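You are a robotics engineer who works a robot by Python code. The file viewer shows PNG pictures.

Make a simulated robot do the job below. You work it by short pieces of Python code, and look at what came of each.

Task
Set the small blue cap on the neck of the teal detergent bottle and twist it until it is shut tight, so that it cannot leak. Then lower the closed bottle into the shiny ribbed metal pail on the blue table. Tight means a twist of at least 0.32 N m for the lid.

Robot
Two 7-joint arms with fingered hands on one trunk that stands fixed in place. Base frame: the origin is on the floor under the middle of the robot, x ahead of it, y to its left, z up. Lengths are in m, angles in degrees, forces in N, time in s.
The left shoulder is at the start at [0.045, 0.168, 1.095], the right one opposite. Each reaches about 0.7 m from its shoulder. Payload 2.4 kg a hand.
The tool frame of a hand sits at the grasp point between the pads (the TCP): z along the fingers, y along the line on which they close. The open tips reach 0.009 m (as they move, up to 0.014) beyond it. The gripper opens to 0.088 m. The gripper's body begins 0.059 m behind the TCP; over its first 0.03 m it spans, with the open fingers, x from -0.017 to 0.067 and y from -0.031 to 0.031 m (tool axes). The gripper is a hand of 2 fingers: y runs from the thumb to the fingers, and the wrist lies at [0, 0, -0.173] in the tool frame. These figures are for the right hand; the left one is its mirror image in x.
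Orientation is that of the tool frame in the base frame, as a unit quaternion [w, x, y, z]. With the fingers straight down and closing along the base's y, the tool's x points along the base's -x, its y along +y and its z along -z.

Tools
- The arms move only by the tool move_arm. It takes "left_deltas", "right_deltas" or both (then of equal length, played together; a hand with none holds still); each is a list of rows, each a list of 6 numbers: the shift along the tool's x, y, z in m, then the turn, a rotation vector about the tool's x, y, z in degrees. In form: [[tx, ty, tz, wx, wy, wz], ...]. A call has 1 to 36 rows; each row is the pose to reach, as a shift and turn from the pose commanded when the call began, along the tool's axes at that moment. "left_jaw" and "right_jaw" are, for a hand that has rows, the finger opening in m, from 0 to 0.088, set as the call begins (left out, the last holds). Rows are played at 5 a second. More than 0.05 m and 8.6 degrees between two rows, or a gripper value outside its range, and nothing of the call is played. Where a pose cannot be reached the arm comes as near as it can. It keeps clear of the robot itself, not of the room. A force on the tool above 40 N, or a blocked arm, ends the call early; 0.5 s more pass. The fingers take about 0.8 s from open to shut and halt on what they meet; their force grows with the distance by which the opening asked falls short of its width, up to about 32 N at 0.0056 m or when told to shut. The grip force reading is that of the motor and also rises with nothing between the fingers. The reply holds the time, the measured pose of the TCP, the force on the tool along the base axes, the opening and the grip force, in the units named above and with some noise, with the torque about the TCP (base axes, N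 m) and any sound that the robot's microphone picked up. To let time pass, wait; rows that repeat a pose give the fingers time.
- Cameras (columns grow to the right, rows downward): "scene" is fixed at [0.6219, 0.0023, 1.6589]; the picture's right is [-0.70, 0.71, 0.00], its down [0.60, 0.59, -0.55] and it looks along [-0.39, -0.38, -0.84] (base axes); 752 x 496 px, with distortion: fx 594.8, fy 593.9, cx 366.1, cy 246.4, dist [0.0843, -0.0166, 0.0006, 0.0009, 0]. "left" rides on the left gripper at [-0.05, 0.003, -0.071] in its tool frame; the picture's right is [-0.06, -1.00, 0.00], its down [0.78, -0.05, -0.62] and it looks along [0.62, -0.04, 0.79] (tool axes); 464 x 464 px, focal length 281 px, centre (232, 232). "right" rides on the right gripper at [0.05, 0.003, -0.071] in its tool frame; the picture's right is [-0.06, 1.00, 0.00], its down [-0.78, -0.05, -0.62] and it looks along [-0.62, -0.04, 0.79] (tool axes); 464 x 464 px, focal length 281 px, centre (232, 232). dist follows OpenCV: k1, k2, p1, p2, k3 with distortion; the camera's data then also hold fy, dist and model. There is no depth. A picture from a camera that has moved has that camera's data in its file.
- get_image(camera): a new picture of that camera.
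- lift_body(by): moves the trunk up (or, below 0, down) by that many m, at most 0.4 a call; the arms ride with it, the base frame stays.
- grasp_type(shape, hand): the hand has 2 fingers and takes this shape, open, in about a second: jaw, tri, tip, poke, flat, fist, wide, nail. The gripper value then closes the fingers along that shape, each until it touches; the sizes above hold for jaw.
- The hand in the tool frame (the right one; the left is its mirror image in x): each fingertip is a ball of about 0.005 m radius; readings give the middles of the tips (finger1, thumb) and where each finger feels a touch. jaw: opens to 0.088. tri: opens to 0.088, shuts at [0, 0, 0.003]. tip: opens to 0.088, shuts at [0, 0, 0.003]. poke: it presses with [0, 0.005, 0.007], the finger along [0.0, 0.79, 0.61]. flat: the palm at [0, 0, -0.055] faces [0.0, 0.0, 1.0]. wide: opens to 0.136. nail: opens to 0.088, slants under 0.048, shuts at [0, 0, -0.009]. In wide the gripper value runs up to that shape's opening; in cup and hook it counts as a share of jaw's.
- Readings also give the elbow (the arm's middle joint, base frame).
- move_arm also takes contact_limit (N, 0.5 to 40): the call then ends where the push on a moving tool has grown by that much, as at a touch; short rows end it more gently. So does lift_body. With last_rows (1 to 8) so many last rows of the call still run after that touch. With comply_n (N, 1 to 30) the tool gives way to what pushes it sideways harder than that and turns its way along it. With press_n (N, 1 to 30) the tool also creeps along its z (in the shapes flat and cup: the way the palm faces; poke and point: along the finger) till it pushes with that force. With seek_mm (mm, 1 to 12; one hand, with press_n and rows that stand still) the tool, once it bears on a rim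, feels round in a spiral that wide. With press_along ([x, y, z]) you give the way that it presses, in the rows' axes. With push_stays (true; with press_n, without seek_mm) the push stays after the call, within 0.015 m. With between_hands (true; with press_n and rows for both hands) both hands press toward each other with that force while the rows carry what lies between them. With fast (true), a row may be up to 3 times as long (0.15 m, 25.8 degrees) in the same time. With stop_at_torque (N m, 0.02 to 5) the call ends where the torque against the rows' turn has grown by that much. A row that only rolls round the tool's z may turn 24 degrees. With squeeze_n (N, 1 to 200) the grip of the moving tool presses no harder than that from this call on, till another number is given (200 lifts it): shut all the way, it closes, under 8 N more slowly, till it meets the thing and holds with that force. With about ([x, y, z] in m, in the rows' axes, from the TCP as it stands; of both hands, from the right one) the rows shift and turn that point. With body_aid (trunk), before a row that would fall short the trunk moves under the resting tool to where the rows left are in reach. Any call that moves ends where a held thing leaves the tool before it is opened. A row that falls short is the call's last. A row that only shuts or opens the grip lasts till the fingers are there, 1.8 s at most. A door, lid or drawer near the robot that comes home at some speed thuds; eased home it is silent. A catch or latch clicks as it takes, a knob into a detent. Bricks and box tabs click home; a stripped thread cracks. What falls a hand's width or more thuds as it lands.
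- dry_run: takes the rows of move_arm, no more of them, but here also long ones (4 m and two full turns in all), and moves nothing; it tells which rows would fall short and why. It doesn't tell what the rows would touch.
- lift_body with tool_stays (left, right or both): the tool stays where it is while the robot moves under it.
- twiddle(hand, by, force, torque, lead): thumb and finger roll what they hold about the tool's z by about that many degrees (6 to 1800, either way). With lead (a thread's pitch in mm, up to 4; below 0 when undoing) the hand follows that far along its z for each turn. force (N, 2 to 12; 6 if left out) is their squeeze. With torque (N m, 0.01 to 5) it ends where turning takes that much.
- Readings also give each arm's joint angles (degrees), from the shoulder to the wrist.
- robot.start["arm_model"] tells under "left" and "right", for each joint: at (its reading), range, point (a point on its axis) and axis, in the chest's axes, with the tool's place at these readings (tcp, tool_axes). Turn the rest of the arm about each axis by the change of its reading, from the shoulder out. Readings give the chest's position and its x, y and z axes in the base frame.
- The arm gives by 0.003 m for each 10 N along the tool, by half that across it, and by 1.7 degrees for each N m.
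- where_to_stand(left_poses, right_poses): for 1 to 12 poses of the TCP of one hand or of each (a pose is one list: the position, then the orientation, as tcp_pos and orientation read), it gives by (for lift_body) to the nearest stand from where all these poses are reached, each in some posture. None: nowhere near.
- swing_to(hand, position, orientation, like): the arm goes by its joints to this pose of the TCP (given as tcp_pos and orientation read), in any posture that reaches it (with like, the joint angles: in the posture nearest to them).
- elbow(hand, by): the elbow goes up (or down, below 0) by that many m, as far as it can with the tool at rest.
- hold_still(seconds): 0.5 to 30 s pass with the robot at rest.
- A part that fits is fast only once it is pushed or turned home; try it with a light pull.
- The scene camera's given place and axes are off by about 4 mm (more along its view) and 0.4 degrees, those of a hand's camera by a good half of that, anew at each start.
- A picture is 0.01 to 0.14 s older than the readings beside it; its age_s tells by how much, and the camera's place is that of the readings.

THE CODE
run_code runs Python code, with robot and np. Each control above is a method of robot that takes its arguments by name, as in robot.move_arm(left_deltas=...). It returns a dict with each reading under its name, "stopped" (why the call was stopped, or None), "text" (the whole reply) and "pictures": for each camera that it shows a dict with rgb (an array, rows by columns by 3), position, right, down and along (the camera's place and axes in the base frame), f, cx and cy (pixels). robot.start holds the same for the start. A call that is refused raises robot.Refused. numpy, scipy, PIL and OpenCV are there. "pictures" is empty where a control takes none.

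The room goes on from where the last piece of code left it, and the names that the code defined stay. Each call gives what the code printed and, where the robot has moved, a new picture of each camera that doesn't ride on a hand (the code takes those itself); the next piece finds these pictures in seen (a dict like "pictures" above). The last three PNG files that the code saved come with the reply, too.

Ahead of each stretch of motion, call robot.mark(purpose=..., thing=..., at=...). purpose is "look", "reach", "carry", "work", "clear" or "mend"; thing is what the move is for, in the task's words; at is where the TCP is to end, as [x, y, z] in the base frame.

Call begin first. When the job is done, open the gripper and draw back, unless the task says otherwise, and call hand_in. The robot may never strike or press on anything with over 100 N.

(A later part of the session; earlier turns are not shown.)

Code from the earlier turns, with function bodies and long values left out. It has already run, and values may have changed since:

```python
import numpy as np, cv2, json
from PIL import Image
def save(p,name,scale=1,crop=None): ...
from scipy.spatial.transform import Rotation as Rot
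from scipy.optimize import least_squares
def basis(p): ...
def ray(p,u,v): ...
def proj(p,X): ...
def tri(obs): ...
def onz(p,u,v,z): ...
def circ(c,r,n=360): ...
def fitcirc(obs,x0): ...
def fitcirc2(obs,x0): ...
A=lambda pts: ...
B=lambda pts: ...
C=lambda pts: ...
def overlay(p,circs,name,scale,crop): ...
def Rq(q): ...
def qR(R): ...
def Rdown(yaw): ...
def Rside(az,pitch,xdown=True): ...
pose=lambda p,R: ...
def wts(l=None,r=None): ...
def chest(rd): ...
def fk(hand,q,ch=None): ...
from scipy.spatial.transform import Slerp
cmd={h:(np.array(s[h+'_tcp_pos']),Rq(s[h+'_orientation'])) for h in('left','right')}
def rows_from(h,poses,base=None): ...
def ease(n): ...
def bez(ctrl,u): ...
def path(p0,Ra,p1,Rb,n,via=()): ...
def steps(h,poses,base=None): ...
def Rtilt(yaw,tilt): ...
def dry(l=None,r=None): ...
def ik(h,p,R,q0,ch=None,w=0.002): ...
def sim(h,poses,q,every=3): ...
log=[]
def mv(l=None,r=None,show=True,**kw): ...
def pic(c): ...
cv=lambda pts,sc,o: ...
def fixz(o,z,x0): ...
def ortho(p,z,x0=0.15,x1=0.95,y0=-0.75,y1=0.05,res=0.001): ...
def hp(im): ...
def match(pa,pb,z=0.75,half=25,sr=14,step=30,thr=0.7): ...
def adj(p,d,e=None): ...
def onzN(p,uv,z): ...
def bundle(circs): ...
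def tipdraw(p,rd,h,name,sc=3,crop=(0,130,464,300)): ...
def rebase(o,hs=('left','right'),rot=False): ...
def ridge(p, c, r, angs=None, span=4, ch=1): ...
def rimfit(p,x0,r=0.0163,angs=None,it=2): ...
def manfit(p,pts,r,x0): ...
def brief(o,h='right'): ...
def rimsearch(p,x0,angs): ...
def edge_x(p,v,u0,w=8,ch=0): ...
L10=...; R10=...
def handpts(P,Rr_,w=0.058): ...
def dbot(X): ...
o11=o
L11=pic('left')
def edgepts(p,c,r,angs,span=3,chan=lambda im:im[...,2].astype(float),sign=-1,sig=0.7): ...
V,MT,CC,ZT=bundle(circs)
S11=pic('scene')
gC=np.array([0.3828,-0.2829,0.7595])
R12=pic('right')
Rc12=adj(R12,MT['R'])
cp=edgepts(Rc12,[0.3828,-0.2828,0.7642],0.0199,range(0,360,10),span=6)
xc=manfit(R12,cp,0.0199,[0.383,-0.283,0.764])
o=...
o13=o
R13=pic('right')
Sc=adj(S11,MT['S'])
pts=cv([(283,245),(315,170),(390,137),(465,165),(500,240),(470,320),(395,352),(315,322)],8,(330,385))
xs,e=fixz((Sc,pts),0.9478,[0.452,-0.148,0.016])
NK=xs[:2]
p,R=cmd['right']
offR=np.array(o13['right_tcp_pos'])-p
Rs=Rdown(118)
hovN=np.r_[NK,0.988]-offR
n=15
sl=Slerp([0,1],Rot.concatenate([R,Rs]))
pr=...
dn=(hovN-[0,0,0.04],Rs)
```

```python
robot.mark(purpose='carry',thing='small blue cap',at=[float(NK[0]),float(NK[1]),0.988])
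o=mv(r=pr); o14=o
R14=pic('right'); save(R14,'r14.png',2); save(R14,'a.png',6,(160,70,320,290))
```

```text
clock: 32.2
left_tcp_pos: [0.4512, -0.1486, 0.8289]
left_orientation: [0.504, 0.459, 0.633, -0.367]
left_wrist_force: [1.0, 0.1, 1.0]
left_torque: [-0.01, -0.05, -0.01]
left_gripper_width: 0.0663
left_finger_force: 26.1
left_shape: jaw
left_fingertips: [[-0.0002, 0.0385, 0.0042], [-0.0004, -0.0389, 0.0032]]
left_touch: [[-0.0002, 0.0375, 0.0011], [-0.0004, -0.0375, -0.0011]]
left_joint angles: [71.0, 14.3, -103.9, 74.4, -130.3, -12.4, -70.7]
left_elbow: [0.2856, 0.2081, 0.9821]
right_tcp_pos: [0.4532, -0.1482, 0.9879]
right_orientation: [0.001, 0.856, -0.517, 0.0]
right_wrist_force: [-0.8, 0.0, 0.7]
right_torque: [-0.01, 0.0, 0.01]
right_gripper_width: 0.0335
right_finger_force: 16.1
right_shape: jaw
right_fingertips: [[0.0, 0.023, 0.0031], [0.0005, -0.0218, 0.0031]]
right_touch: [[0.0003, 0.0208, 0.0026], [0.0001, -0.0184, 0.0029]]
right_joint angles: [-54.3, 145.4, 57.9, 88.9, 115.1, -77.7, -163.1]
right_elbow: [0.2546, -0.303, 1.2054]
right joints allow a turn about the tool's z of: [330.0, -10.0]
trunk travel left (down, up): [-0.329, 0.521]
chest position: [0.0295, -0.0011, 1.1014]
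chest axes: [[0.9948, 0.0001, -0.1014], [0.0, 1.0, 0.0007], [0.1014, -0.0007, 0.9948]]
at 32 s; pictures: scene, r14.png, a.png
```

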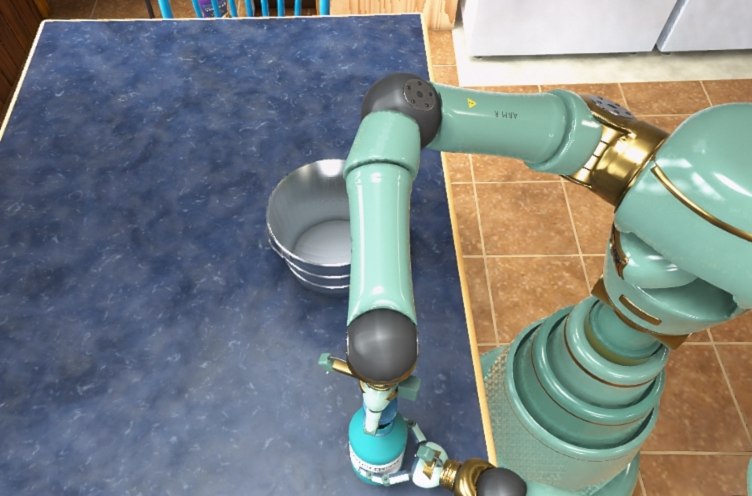

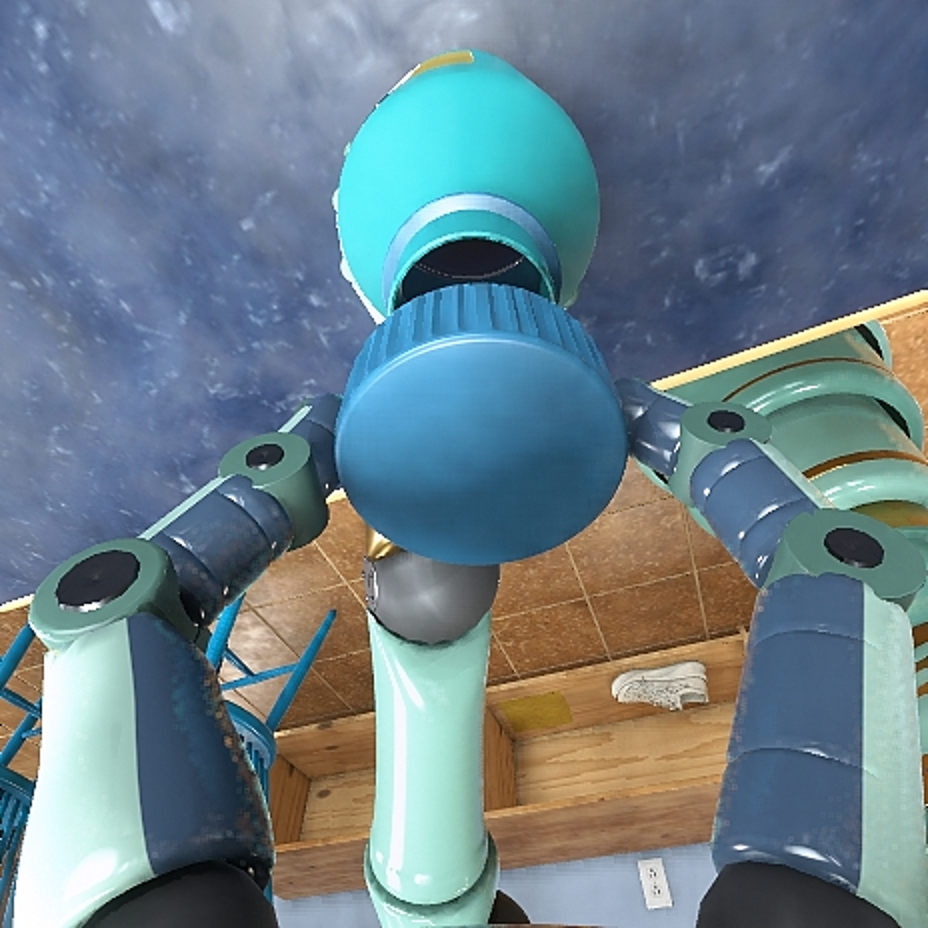

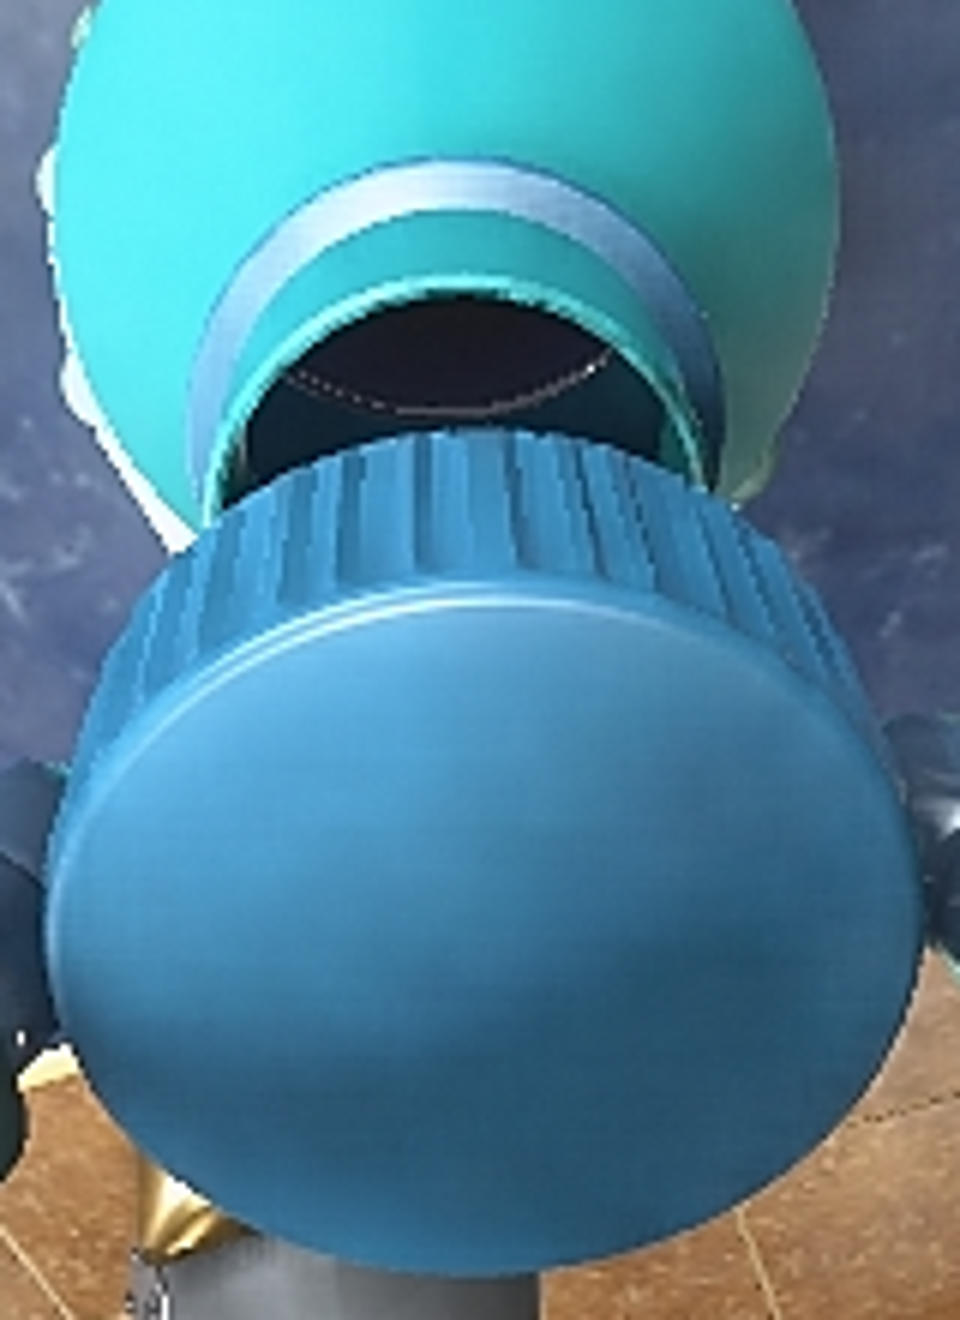

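```python
gch=lambda im:im[...,1].astype(float)
Rc10=adj(R10,MT['R']); x10=rimfit(R10,[0.452,-0.1505,0.9475])[0]; print(x10)
pin=edgepts(Rc10,x10,0.0157,range(0,360,10),span=2.5,chan=gch,sign=1); rin=fixz((Rc10,pin),x10[2],[*x10[:2],0.0157]); print('inner',rin)
Rc14=adj(R14,MT['R']); Rh=Rq(o14['right_orientation']); T=np.array(o14['right_tcp_pos'])
pts=cv([(222,500),(245,415),(300,348),(380,303),(455,293),(540,307),(620,355),(668,415),(690,475)],6,(160,70))
x0,e=fixz((Rc14,pts),0.9478,[*NK,0.0157]); print(x0,e)
aa=np.arange(-62-75,-62+76,5)
pin14=edgepts(Rc14,[*x0[:2],0.9478],x0[2],aa,span=2.5,chan=gch,sign=1)
for z in (0.946,0.9478,0.9495): print(z,fixz((Rc14,pin14),z,x0))
xn=manfit(R14,pin14,rin[0][2],[*x0[:2],0.9478]); print('neck',xn,Rh.inv().apply(xn-T))
Rc13=adj(R13,MT['R']); cp=edgepts(Rc13,[0.3812,-0.2823,0.7642],0.0199,range(0,360,10),span=4); xc=manfit(R13,cp,0.0199,[0.383,-0.283,0.764])
# cap into the R14 frame via the camera
cam=basis(Rc13)@(xc-Rc13['position']); xc14=Rc14['position']+cam@basis(Rc14); print('cap',xc14,Rh.inv().apply(xc14-T))
xn2=np.r_[fixz((Rc14,pin14),0.9478,x0)[0][:2],0.9478]
overlay(Rc14,[(xn2,0.0157,'red'),(xn2-[0,0,0.016],0.0168,'red'),(xn2-[0,0,0.016],0.0202,'red'),(xn2-[0,0,0.062],0.0372,'red'),(xc14,0.0199,'yellow'),(xc14-[0,0,0.0145],0.020,'yellow')],'a.png',5,(150,10,330,290))
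```

```text
[ 0.4521 -0.1509  0.9469]
inner (array([ 0.4519, -0.1508,  0.0157]), 5e-05)
[ 0.4526 -0.1486  0.0156] 8e-05
0.946 (array([ 0.452 , -0.1477,  0.0161]), 0.00018)
0.9478 (array([ 0.4523, -0.1484,  0.0158]), 0.00018)
0.9495 (array([ 0.4527, -0.149 ,  0.0156]), 0.00018)
neck [ 0.4526 -0.1488  0.949 ] [0.0002 0.0008 0.0389]
cap [ 0.4515 -0.1471  0.9932] [-0.0018  0.001  -0.0053]
at 32 s; pictures: a.png
```

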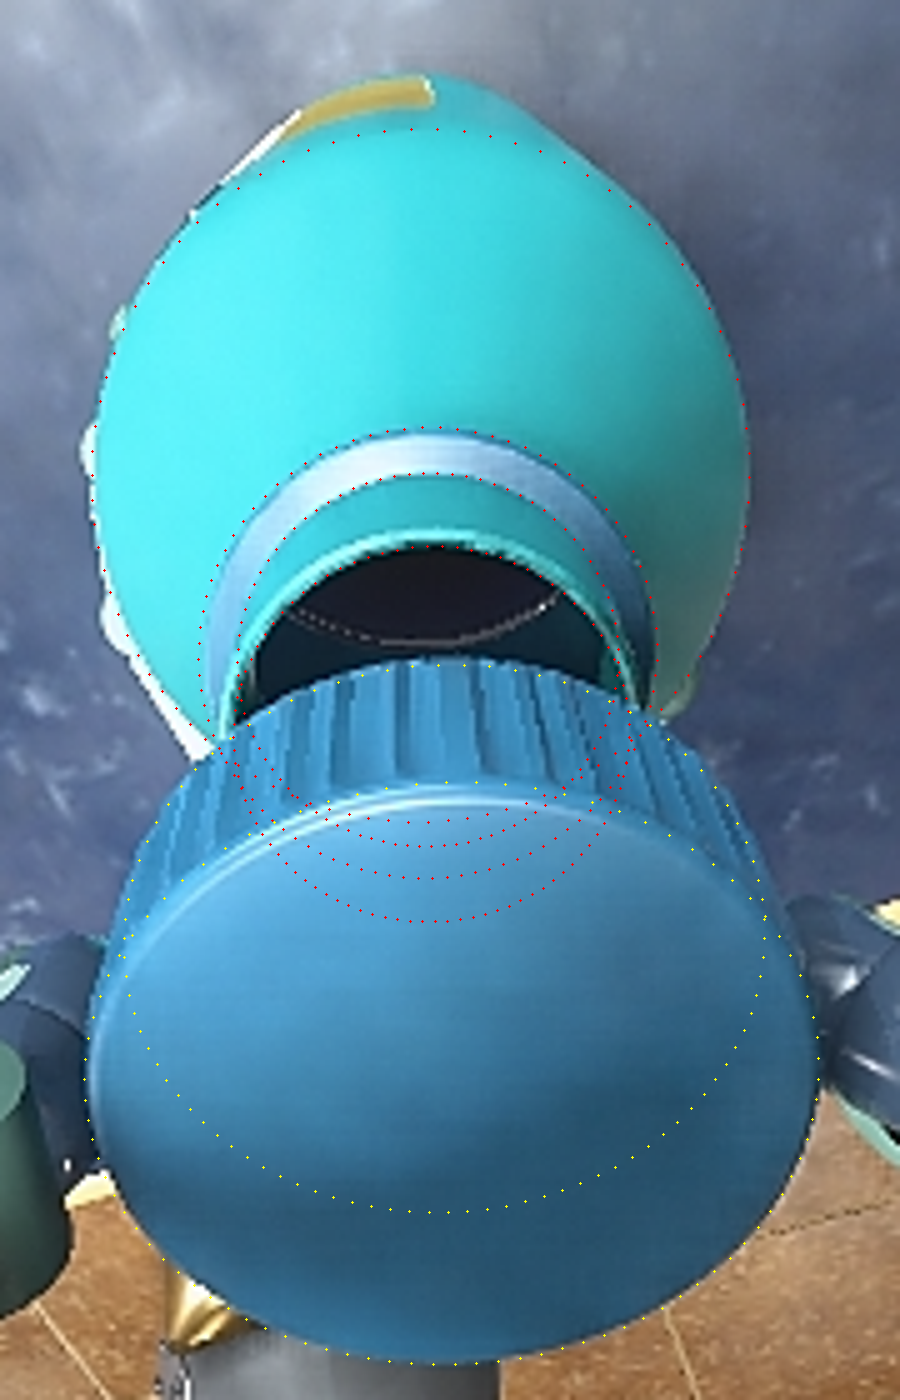

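```python
p,R=cmd['right']; offR=T-p
tg=np.array([T[0]+0.0009,T[1]-0.0013,0.9615])-offR
robot.mark(purpose='carry',thing='small blue cap',at=[0.454,-0.1495,0.949])
o=mv(r=path(p,R,tg,R,4,via=[np.r_[tg[:2],p[2]-0.008]]),show=False); brief(o); o15=o
R15=pic('right'); Rc15=adj(R15,MT['R'])
def ringfit(Rp,guess,yaw_cam,z=0.9325):
    pc=adj(Rp,MT['R']); aa=np.arange(yaw_cam-60,yaw_cam+61,5)
    ch=lambda im:im[...,1].astype(float)-im[...,2].astype(float)+0.0
    out=[]
    for r,sg in ((0.0168,-1),(0.0202,1)):
        pts=edgepts(pc,np.r_[guess,z],r,aa,span=4,chan=ch,sign=sg,sig=1.0)
        rr=least_squares(lambda x:np.linalg.norm(onzN(pc,pts,z)[:,:2]-x,axis=1)-r,guess,loss='soft_l1',f_scale=.0002,x_scale=.001); out.append((rr.x,len(pts),round(float(np.std(rr.fun)),5)))
    return out
print('R14',ringfit(R14,xn2[:2],-62)); print('R15',ringfit(R15,xn2[:2],-62))
xc15=Rc15['position']+cam@basis(Rc15); print('cap',xc15)
xn=np.array([0.4525,-0.1486,0.9485])
overlay(Rc15,[(xn-[0,0,0.016],0.0168,'red'),(xn-[0,0,0.016],0.0202,'red'),(xn-[0,0,0.062],0.0372,'red'),(xc15,0.0199,'yellow'),(xc15-[0,0,0.015],0.020,'yellow')],'a.png',5,(140,10,340,290))
```

```text
33.5 None {'tcp_pos': [0.4532, -0.1505, 0.9609], 'orientation': [0.001, 0.856, -0.517, 0.0], 'wrist_force': [0.5, 0.2, -0.4], 'torque': [-0.02, 0.01, 0.0], 'gripper_width': 0.0335, 'finger_force': 15.6, 'fingertips': [[0.0, 0.023, 0.0031], [0.0001, -0.0196, 0.003]], 'touch': [[0.0002, 0.0205, 0.0031], [0.0, -0.0174, 0.0031]], 'joint angles': [-56.9, 145.2, 56.5, 89.9, 113.0, -74.3, -162.4]} {}
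R14 [(array([ 0.453 , -0.1488]), 25, 0.00049), (array([ 0.4526, -0.1485]), 25, 0.00019)]
R15 [(array([ 0.4528, -0.1479]), 25, 0.00036), (array([ 0.4531, -0.1478]), 25, 0.00014)]
cap [ 0.4527 -0.1482  0.9683]
at 33 s; pictures: scene, a.png
```

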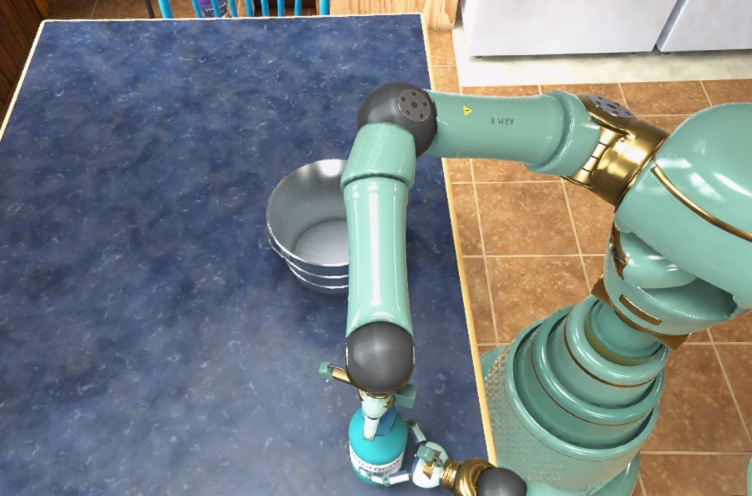

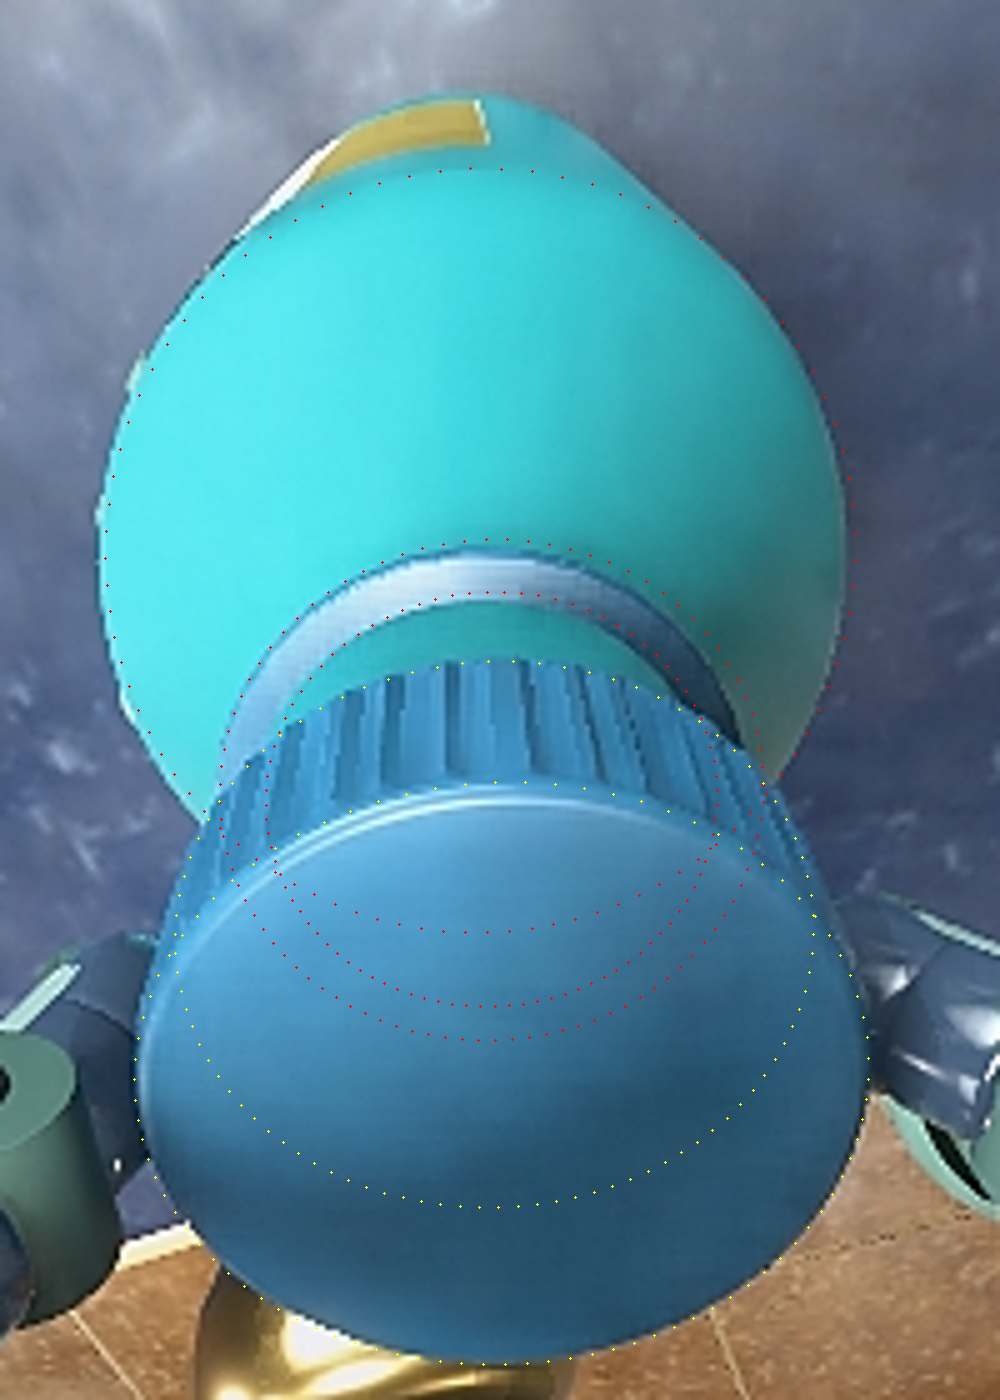

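```python
p,R=cmd['right']; c0=cmd['right']
pr=[(p+[0.0002,0.0003,-dz],R) for dz in np.arange(0.002,0.0201,0.002)]
o=mv(r=pr,contact_limit=4); o16=o
R16=pic('right'); Rc16=adj(R16,MT['R']); xc16=Rc16['position']+cam@basis(Rc16); print('cap',xc16)
overlay(Rc16,[(xn-[0,0,0.016],0.0168,'red'),(xn-[0,0,0.016],0.0202,'red'),(xn-[0,0,0.062],0.0372,'red'),(xc16,0.0199,'yellow'),(xc16-[0,0,0.015],0.020,'yellow')],'a.png',5,(140,10,340,290))
```

```text
clock: 36.0
left_tcp_pos: [0.4513, -0.1485, 0.829]
left_orientation: [0.504, 0.459, 0.633, -0.367]
left_wrist_force: [1.1, -0.1, -0.3]
left_torque: [0.0, 0.01, 0.03]
left_gripper_width: 0.0663
left_finger_force: 26.1
left_shape: jaw
left_fingertips: [[-0.0002, 0.0385, 0.0042], [-0.0004, -0.0389, 0.0032]]
left_touch: [[0.0002, 0.038, 0.0007], [-0.0003, -0.0371, -0.0012]]
left_joint angles: [71.1, 14.2, -104.0, 74.4, -130.3, -12.5, -70.6]
left_elbow: [0.286, 0.2086, 0.9801]
right_tcp_pos: [0.456, -0.1483, 0.948]
right_orientation: [0.001, 0.856, -0.516, 0.0]
right_wrist_force: [-1.1, 0.3, 0.9]
right_torque: [-0.03, 0.05, -0.02]
right_gripper_width: 0.0335
right_finger_force: 16.9
right_shape: jaw
right_fingertips: [[0.0, 0.023, 0.0031], [0.0001, -0.0196, 0.003]]
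right_touch: [[-0.0002, 0.0205, 0.0032], [-0.0002, -0.0182, 0.0026]]
right_joint angles: [-58.6, 145.7, 55.8, 89.9, 112.0, -72.4, -162.0]
right_elbow: [0.2643, -0.3034, 1.1866]
right joints allow a turn about the tool's z of: [330.0, -10.0]
trunk travel left (down, up): [-0.33, 0.52]
chest position: [0.0293, -0.0011, 1.1014]
chest axes: [[0.9949, 0.0001, -0.1012], [0.0, 1.0, 0.0007], [0.1012, -0.0007, 0.9949]]
stopped in row 10 (right hand): the force on the tool changed by as much as was asked; the commanded pose now lies on the row's line, as far along as the tool got
cap [ 0.4536 -0.1477  0.9535]
at 36 s; pictures: scene, a.png
```

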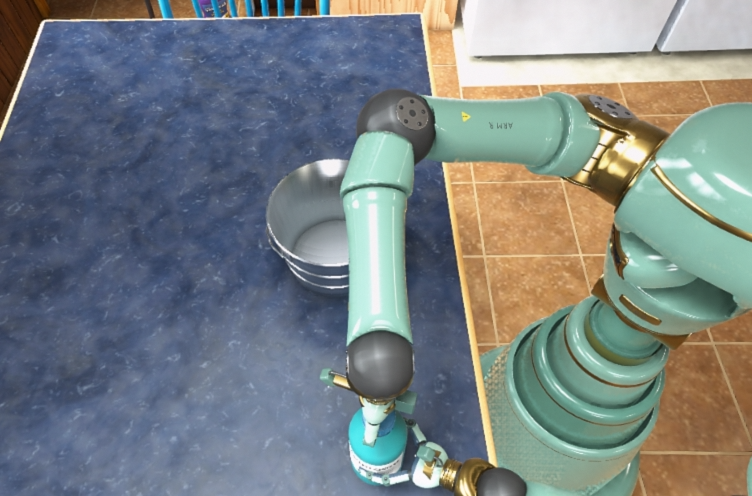

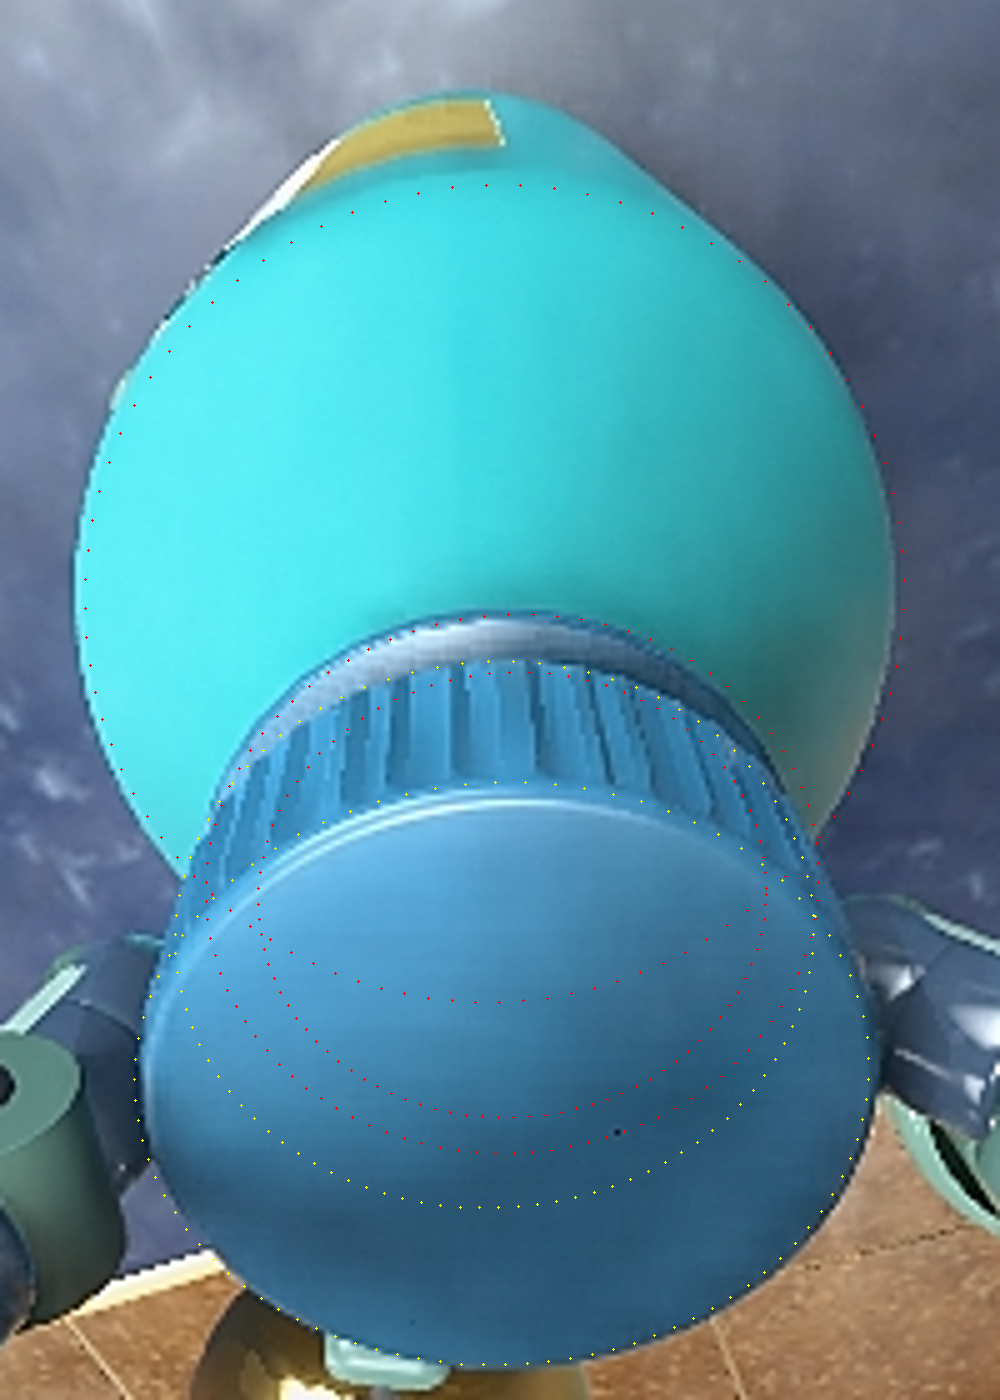

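```python
def yawof(o,h='right'):
    x=Rq(o[h+'_orientation']).apply([-1,0,0]); return np.degrees(np.arctan2(x[1],x[0]))
ang=np.cumsum([5,10]+[15]*13+[12,10]+[8]*11+[5]); print(ang,len(ang))
AB=[-0.001,0.0012,0.0]
robot.mark(purpose='work',thing='small blue cap',at=[0.453,-0.149,0.945])
o=robot.move_arm(right_deltas=[[0,0,0,0,0,float(a)] for a in ang],about=AB,press_n=4,stop_at_torque=0.18,squeeze_n=22); log.append(o); o17=o
print(o['text']); print('yaw',yawof(o16),yawof(o))
R17=pic('right'); L17=pic('left'); save(R17,'r17.png',2); save(L17,'l17.png',2)
```

```text
[  5  15  30  45  60  75  90 105 120 135 150 165 180 195 210 222 232 240 248 256 264 272 280 288 296 304 312 320 325] 29
clock: 40.7
left_tcp_pos: [0.451, -0.1488, 0.8291]
left_orientation: [0.504, 0.459, 0.633, -0.367]
left_wrist_force: [1.0, 0.0, 0.3]
left_torque: [-0.01, 0.02, 0.04]
left_gripper_width: 0.0663
left_finger_force: 26.1
left_shape: jaw
left_fingertips: [[0.0, 0.0393, 0.0041], [-0.0004, -0.0389, 0.0032]]
left_touch: [[0.0001, 0.0388, 0.0007], [0.0008, -0.0369, -0.0005]]
left_joint angles: [71.3, 14.2, -104.3, 74.3, -130.3, -12.7, -70.4]
left_elbow: [0.286, 0.2086, 0.9801]
right_tcp_pos: [0.4525, -0.1472, 0.9441]
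right_orientation: [-0.001, 0.929, 0.371, 0.0]
right_wrist_force: [-1.7, -0.1, 1.8]
right_torque: [-0.02, 0.01, -0.04]
right_gripper_width: 0.0334
right_finger_force: 22.0
right_shape: jaw
right_fingertips: [[0.0, 0.023, 0.0031], [-0.0004, -0.0197, 0.0018]]
right_touch: [[-0.0005, 0.0209, 0.0025], [0.0, -0.0176, 0.0021]]
right_joint angles: [-56.5, 146.9, 51.9, 90.8, 114.4, -69.5, 91.9]
right_elbow: [0.2624, -0.2958, 1.1973]
right joints allow a turn about the tool's z of: [80.0, -260.0]
trunk travel left (down, up): [-0.33, 0.52]
chest position: [0.0293, -0.0011, 1.1014]
chest axes: [[0.9949, 0.0001, -0.1012], [0.0, 1.0, 0.0007], [0.1012, -0.0007, 0.9949]]
stopped in row 22 (right hand): the torque grew by the amount asked; the commanded pose is now the measured one
yaw 117.83659105604731 -136.46103606926943
at 41 s; pictures: scene, r17.png, l17.png
```

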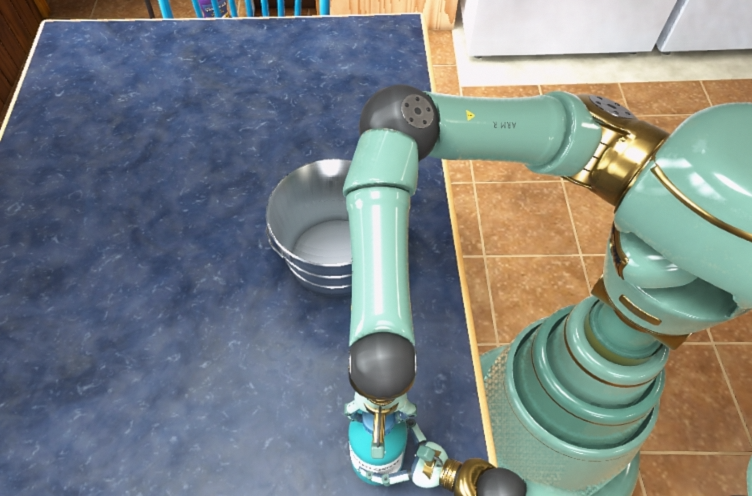

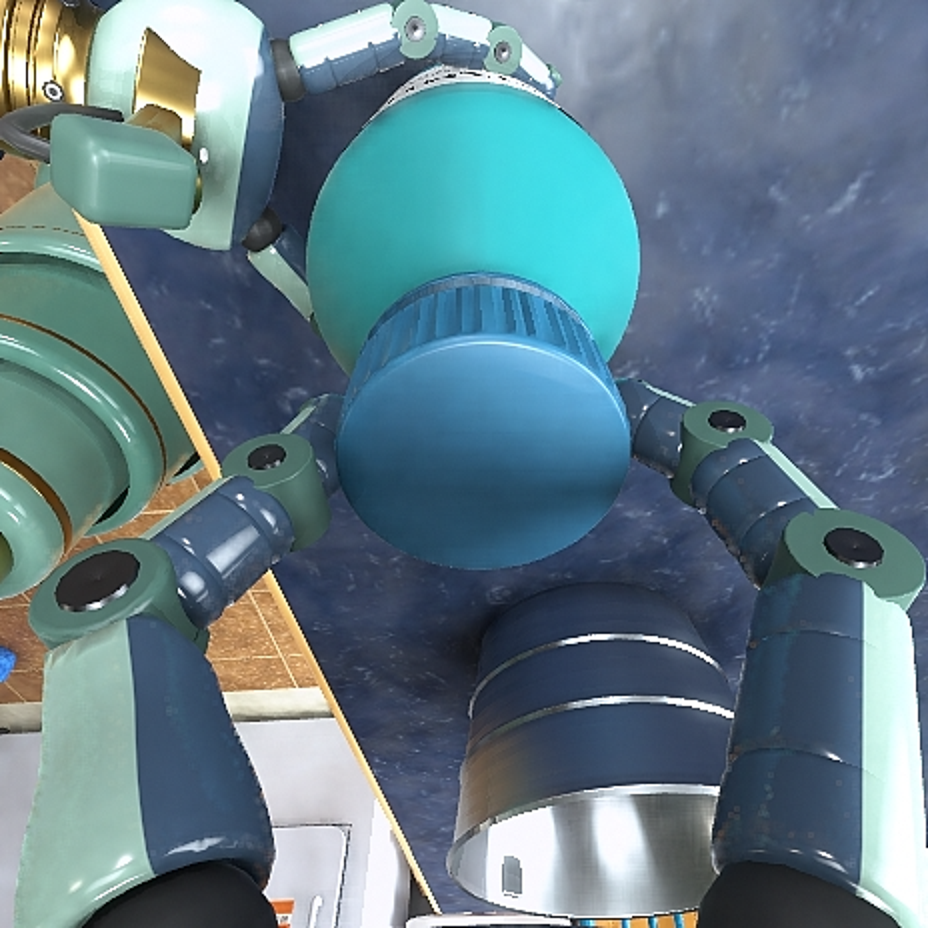

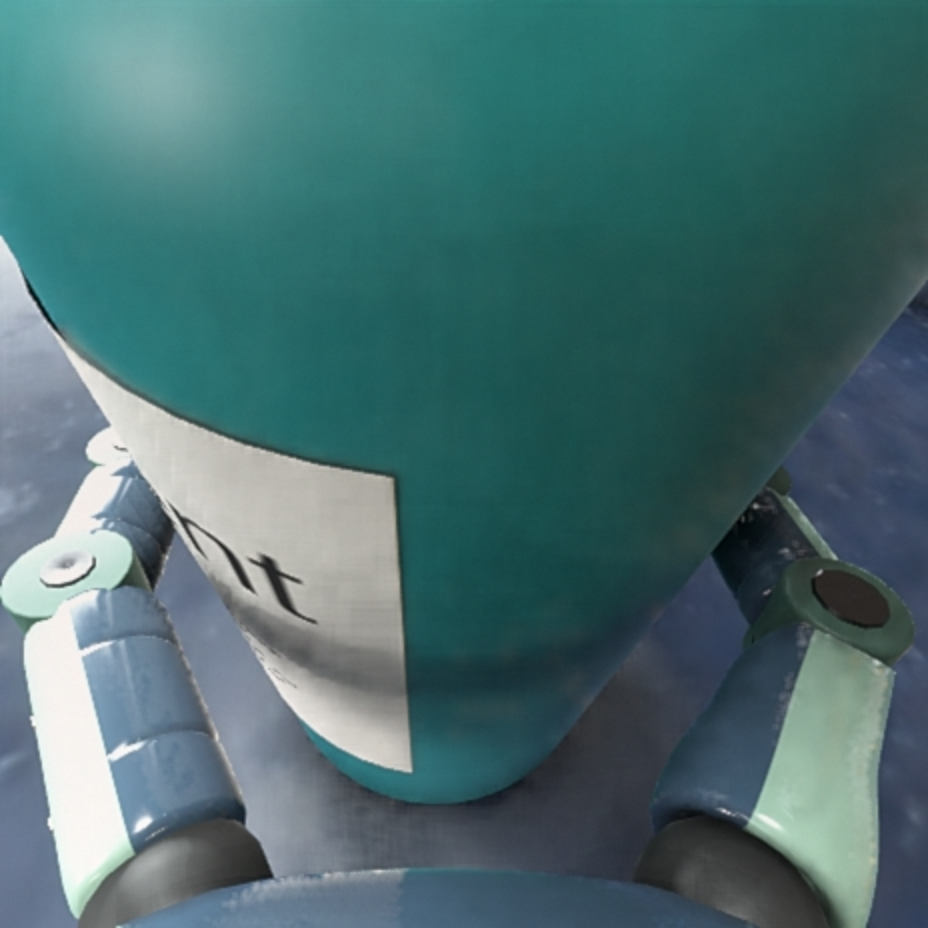

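```python
ang=np.arange(1,31)*2.0
o=robot.move_arm(right_deltas=[[0,0,0,0,0,float(a)] for a in ang],about=[-0.0015,0.0015,0],press_n=3,stop_at_torque=0.45,squeeze_n=28); log.append(o); o18=o
print(o['text']); print('yaw',yawof(o17),yawof(o))
R18=pic('right'); L18=pic('left')
Image.fromarray(np.hstack([x['rgb'][110:300,150:330] for x in (R17,R18)])).resize((1620,855),Image.BICUBIC).save('a.png')
Image.fromarray(np.hstack([x['rgb'] for x in (L17,L18)])).resize((1392,696),Image.BICUBIC).save('b.png')
```

```text
clock: 43.9
left_tcp_pos: [0.4506, -0.1492, 0.8291]
left_orientation: [0.5, 0.466, 0.629, -0.371]
left_wrist_force: [0.1, 0.3, -0.5]
left_torque: [0.0, -0.09, -0.18]
left_gripper_width: 0.0664
left_finger_force: 25.2
left_shape: jaw
left_fingertips: [[0.0, 0.0393, 0.0041], [-0.0004, -0.0382, 0.0027]]
left_touch: [[0.0, 0.0395, 0.0019], [0.0004, -0.0357, -0.0026]]
left_joint angles: [72.5, 13.7, -106.1, 73.8, -130.5, -14.0, -69.0]
left_elbow: [0.2873, 0.2026, 0.9879]
right_tcp_pos: [0.4526, -0.1473, 0.944]
right_orientation: [0.001, 0.963, 0.27, 0.0]
right_wrist_force: [-0.2, 1.8, 0.7]
right_torque: [0.02, 0.01, 0.25]
right_gripper_width: 0.0338
right_finger_force: 28.1
right_shape: jaw
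right_fingertips: [[0.0, 0.023, 0.0031], [-0.0004, -0.0197, 0.0018]]
right_touch: [[-0.0001, 0.0208, 0.0028], [-0.0013, -0.0178, 0.0016]]
right_joint angles: [-55.9, 147.2, 51.0, 90.9, 114.8, -68.9, 104.0]
right_elbow: [0.2621, -0.2994, 1.1966]
right joints allow a turn about the tool's z of: [60.0, -280.0]
trunk travel left (down, up): [-0.33, 0.52]
chest position: [0.0295, -0.0009, 1.1014]
chest axes: [[0.9948, 0.0001, -0.1014], [0.0, 1.0, 0.0005], [0.1014, -0.0005, 0.9948]]
stopped in row 8 (right hand): the torque grew by the amount asked; the commanded pose is now the measured one
yaw -136.46103606926943 -148.6758170882505
at 44 s; pictures: scene, a.png, b.png
```

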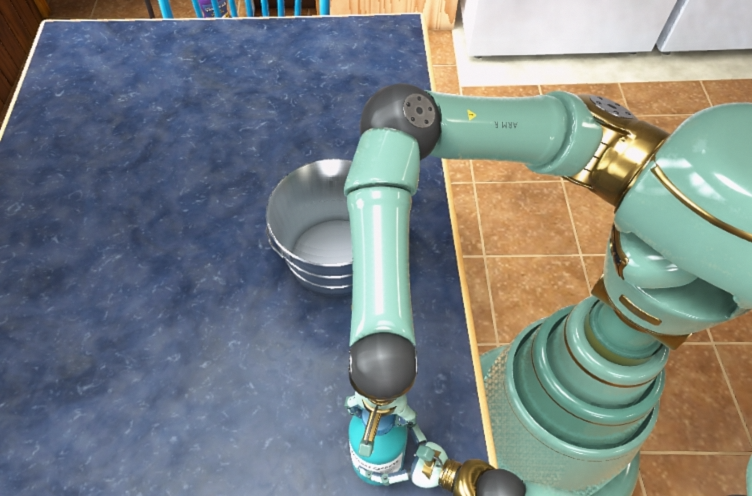

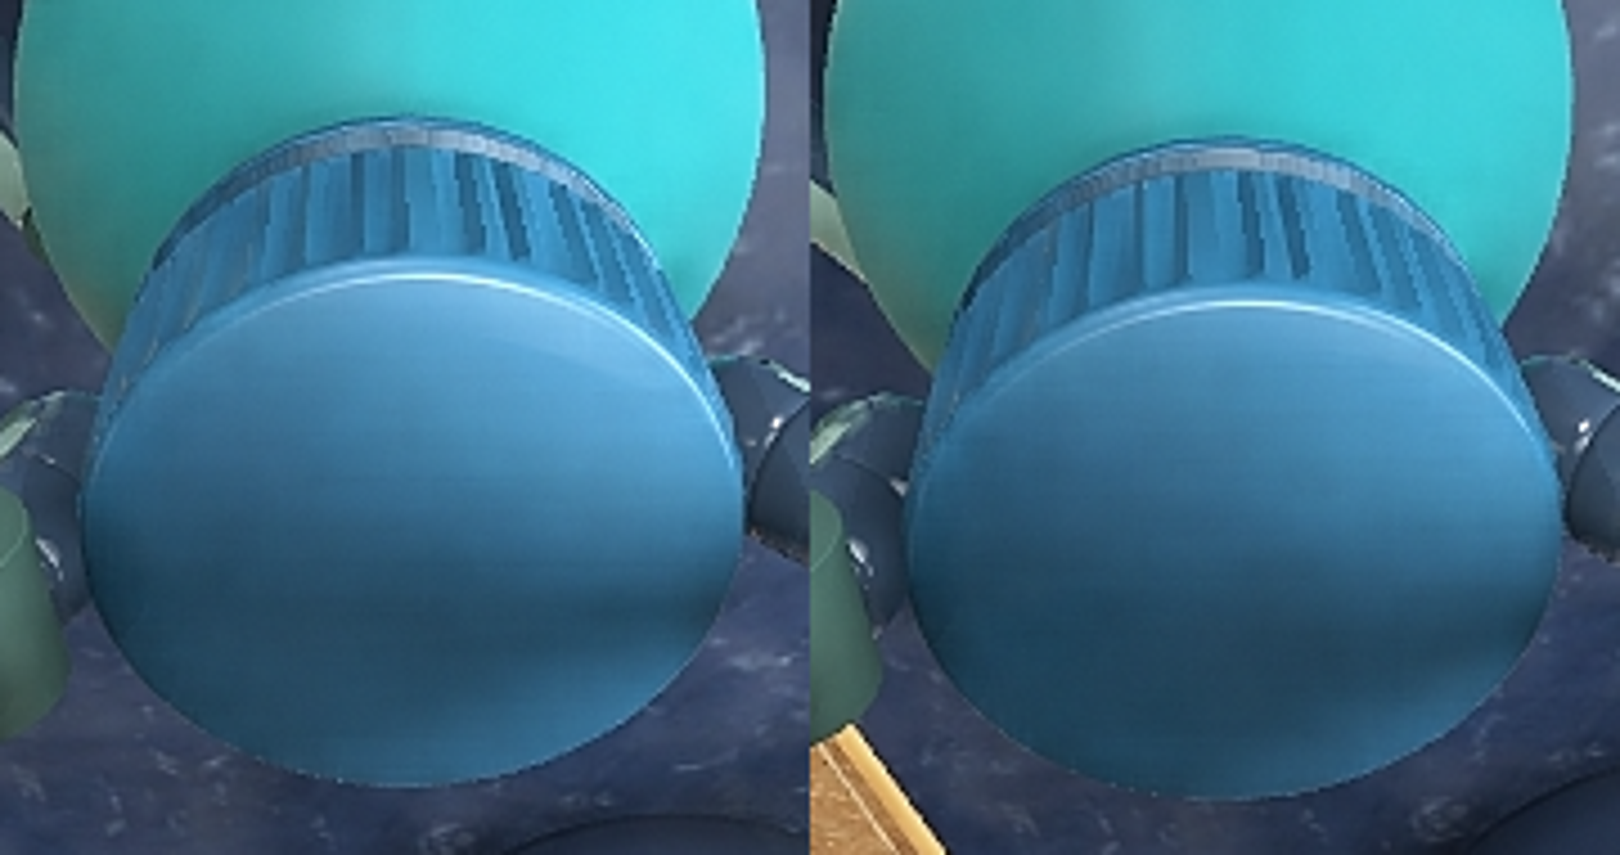

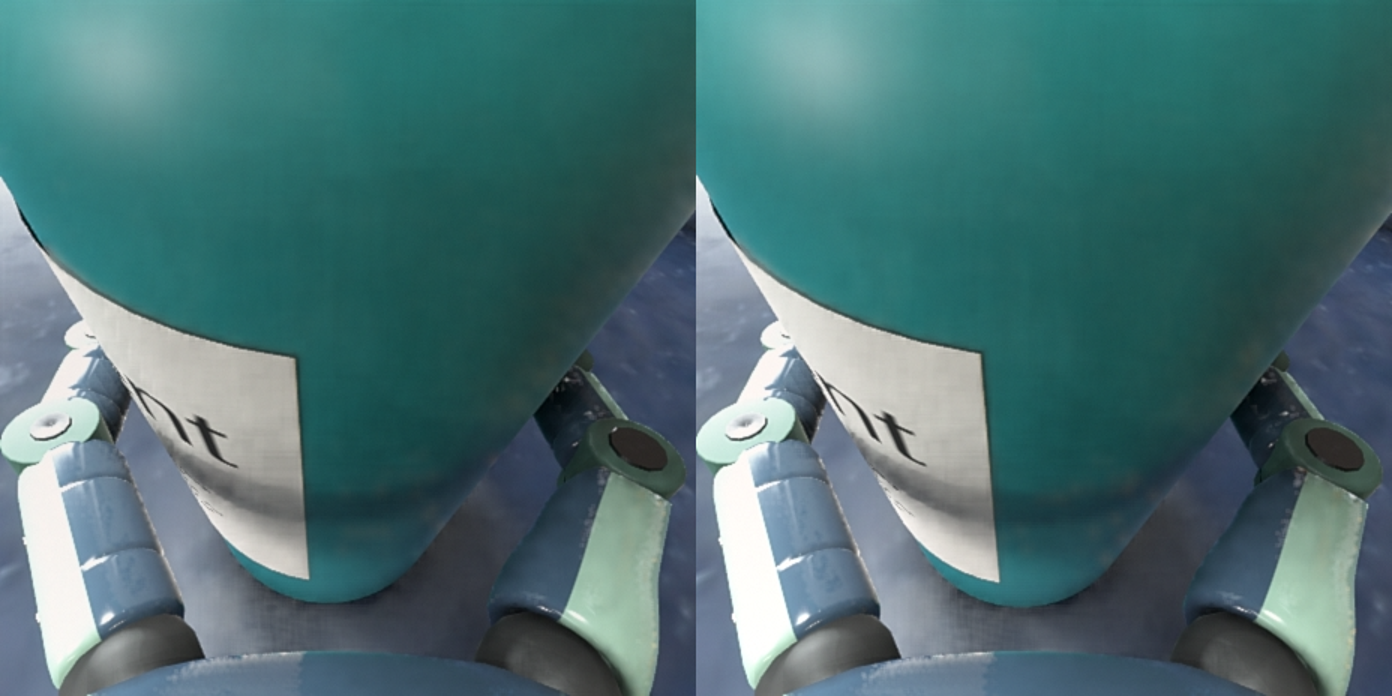

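```python
def capfit(Rp,o,guess_tool):
    pc=adj(Rp,MT['R']); Rh=Rq(o['right_orientation']); T=np.array(o['right_tcp_pos']); x=T+Rh.apply(guess_tool)
    ya=np.degrees(np.arctan2(*Rh.apply([-1,0,0])[1::-1]))
    for _ in range(2):
        pts=edgepts(pc,x,0.0199,np.arange(ya-65,ya+66,5),span=4,chan=lambda im:im[...,2].astype(float)-im[...,0],sign=-1)
        x=least_squares(lambda y:np.linalg.norm(onzN(pc,pts,x[2])[:,:2]-y,axis=1)-0.0199,x[:2],loss='soft_l1',f_scale=.0002,x_scale=.001).x.tolist()+[x[2]]; x=np.array(x)
    camp=basis(pc)@(x-pc['position']); return camp
print([capfit(a,b,[-0.002,0.0015,-0.0053]) for a,b in((R16,o16),(R17,o17),(R18,o18))],cam)
o=robot.move_arm(right_deltas=[[0,0,0,0,0,a] for a in (1.0,2.0,3.0,3.0)],about=[-0.003,0.0015,0],stop_at_torque=0.36); log.append(o); o19=o
brief(o); brief(o,'left'); print([l for l in o['text'].split('\n') if not l.startswith(('left','right','chest','trunk','clock'))]); print('yaw',yawof(o18),yawof(o))
R19=pic('right'); L19=pic('left')
Image.fromarray(np.hstack([x['rgb'][110:300,150:330] for x in (R18,R19)])).resize((1620,855),Image.BICUBIC).save('a.png')
```

```text
[array([0.0027, 0.0009, 0.0778]), array([0.0027, 0.0013, 0.0785]), array([0.0034, 0.0026, 0.0799])] [0.0023 0.0005 0.0772]
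44.8 None {'tcp_pos': [0.4526, -0.1474, 0.944], 'orientation': [0.0, 0.97, 0.243, -0.001], 'wrist_force': [-0.2, 1.3, 0.6], 'torque': [-0.01, -0.03, 0.38], 'gripper_width': 0.0338, 'finger_force': 28.1, 'fingertips': [[0.0, 0.023, 0.0031], [-0.0004, -0.0197, 0.0018]], 'touch': [[0.0002, 0.0206, 0.003], [-0.0001, -0.0174, 0.0017]], 'joint angles': [-56.9, 146.5, 52.8, 90.9, 113.6, -70.0, 107.6]} {}
44.8 None {'tcp_pos': [0.4506, -0.1492, 0.829], 'orientation': [0.5, 0.467, 0.628, -0.371], 'wrist_force': [0.3, -1.4, -0.5], 'torque': [0.02, -0.09, -0.3], 'gripper_width': 0.0666, 'finger_force': 26.3, 'fingertips': [[0.0, 0.0393, 0.0041], [-0.0004, -0.0382, 0.0027]], 'touch': [[0.0002, 0.0385, 0.0021], [0.0001, -0.0377, -0.0031]], 'joint angles': [72.6, 13.7, -106.3, 73.8, -130.6, -14.2, -68.9]} {}
[]
yaw -148.6758170882505 -151.8718995605535
at 45 s; pictures: scene, a.png
```

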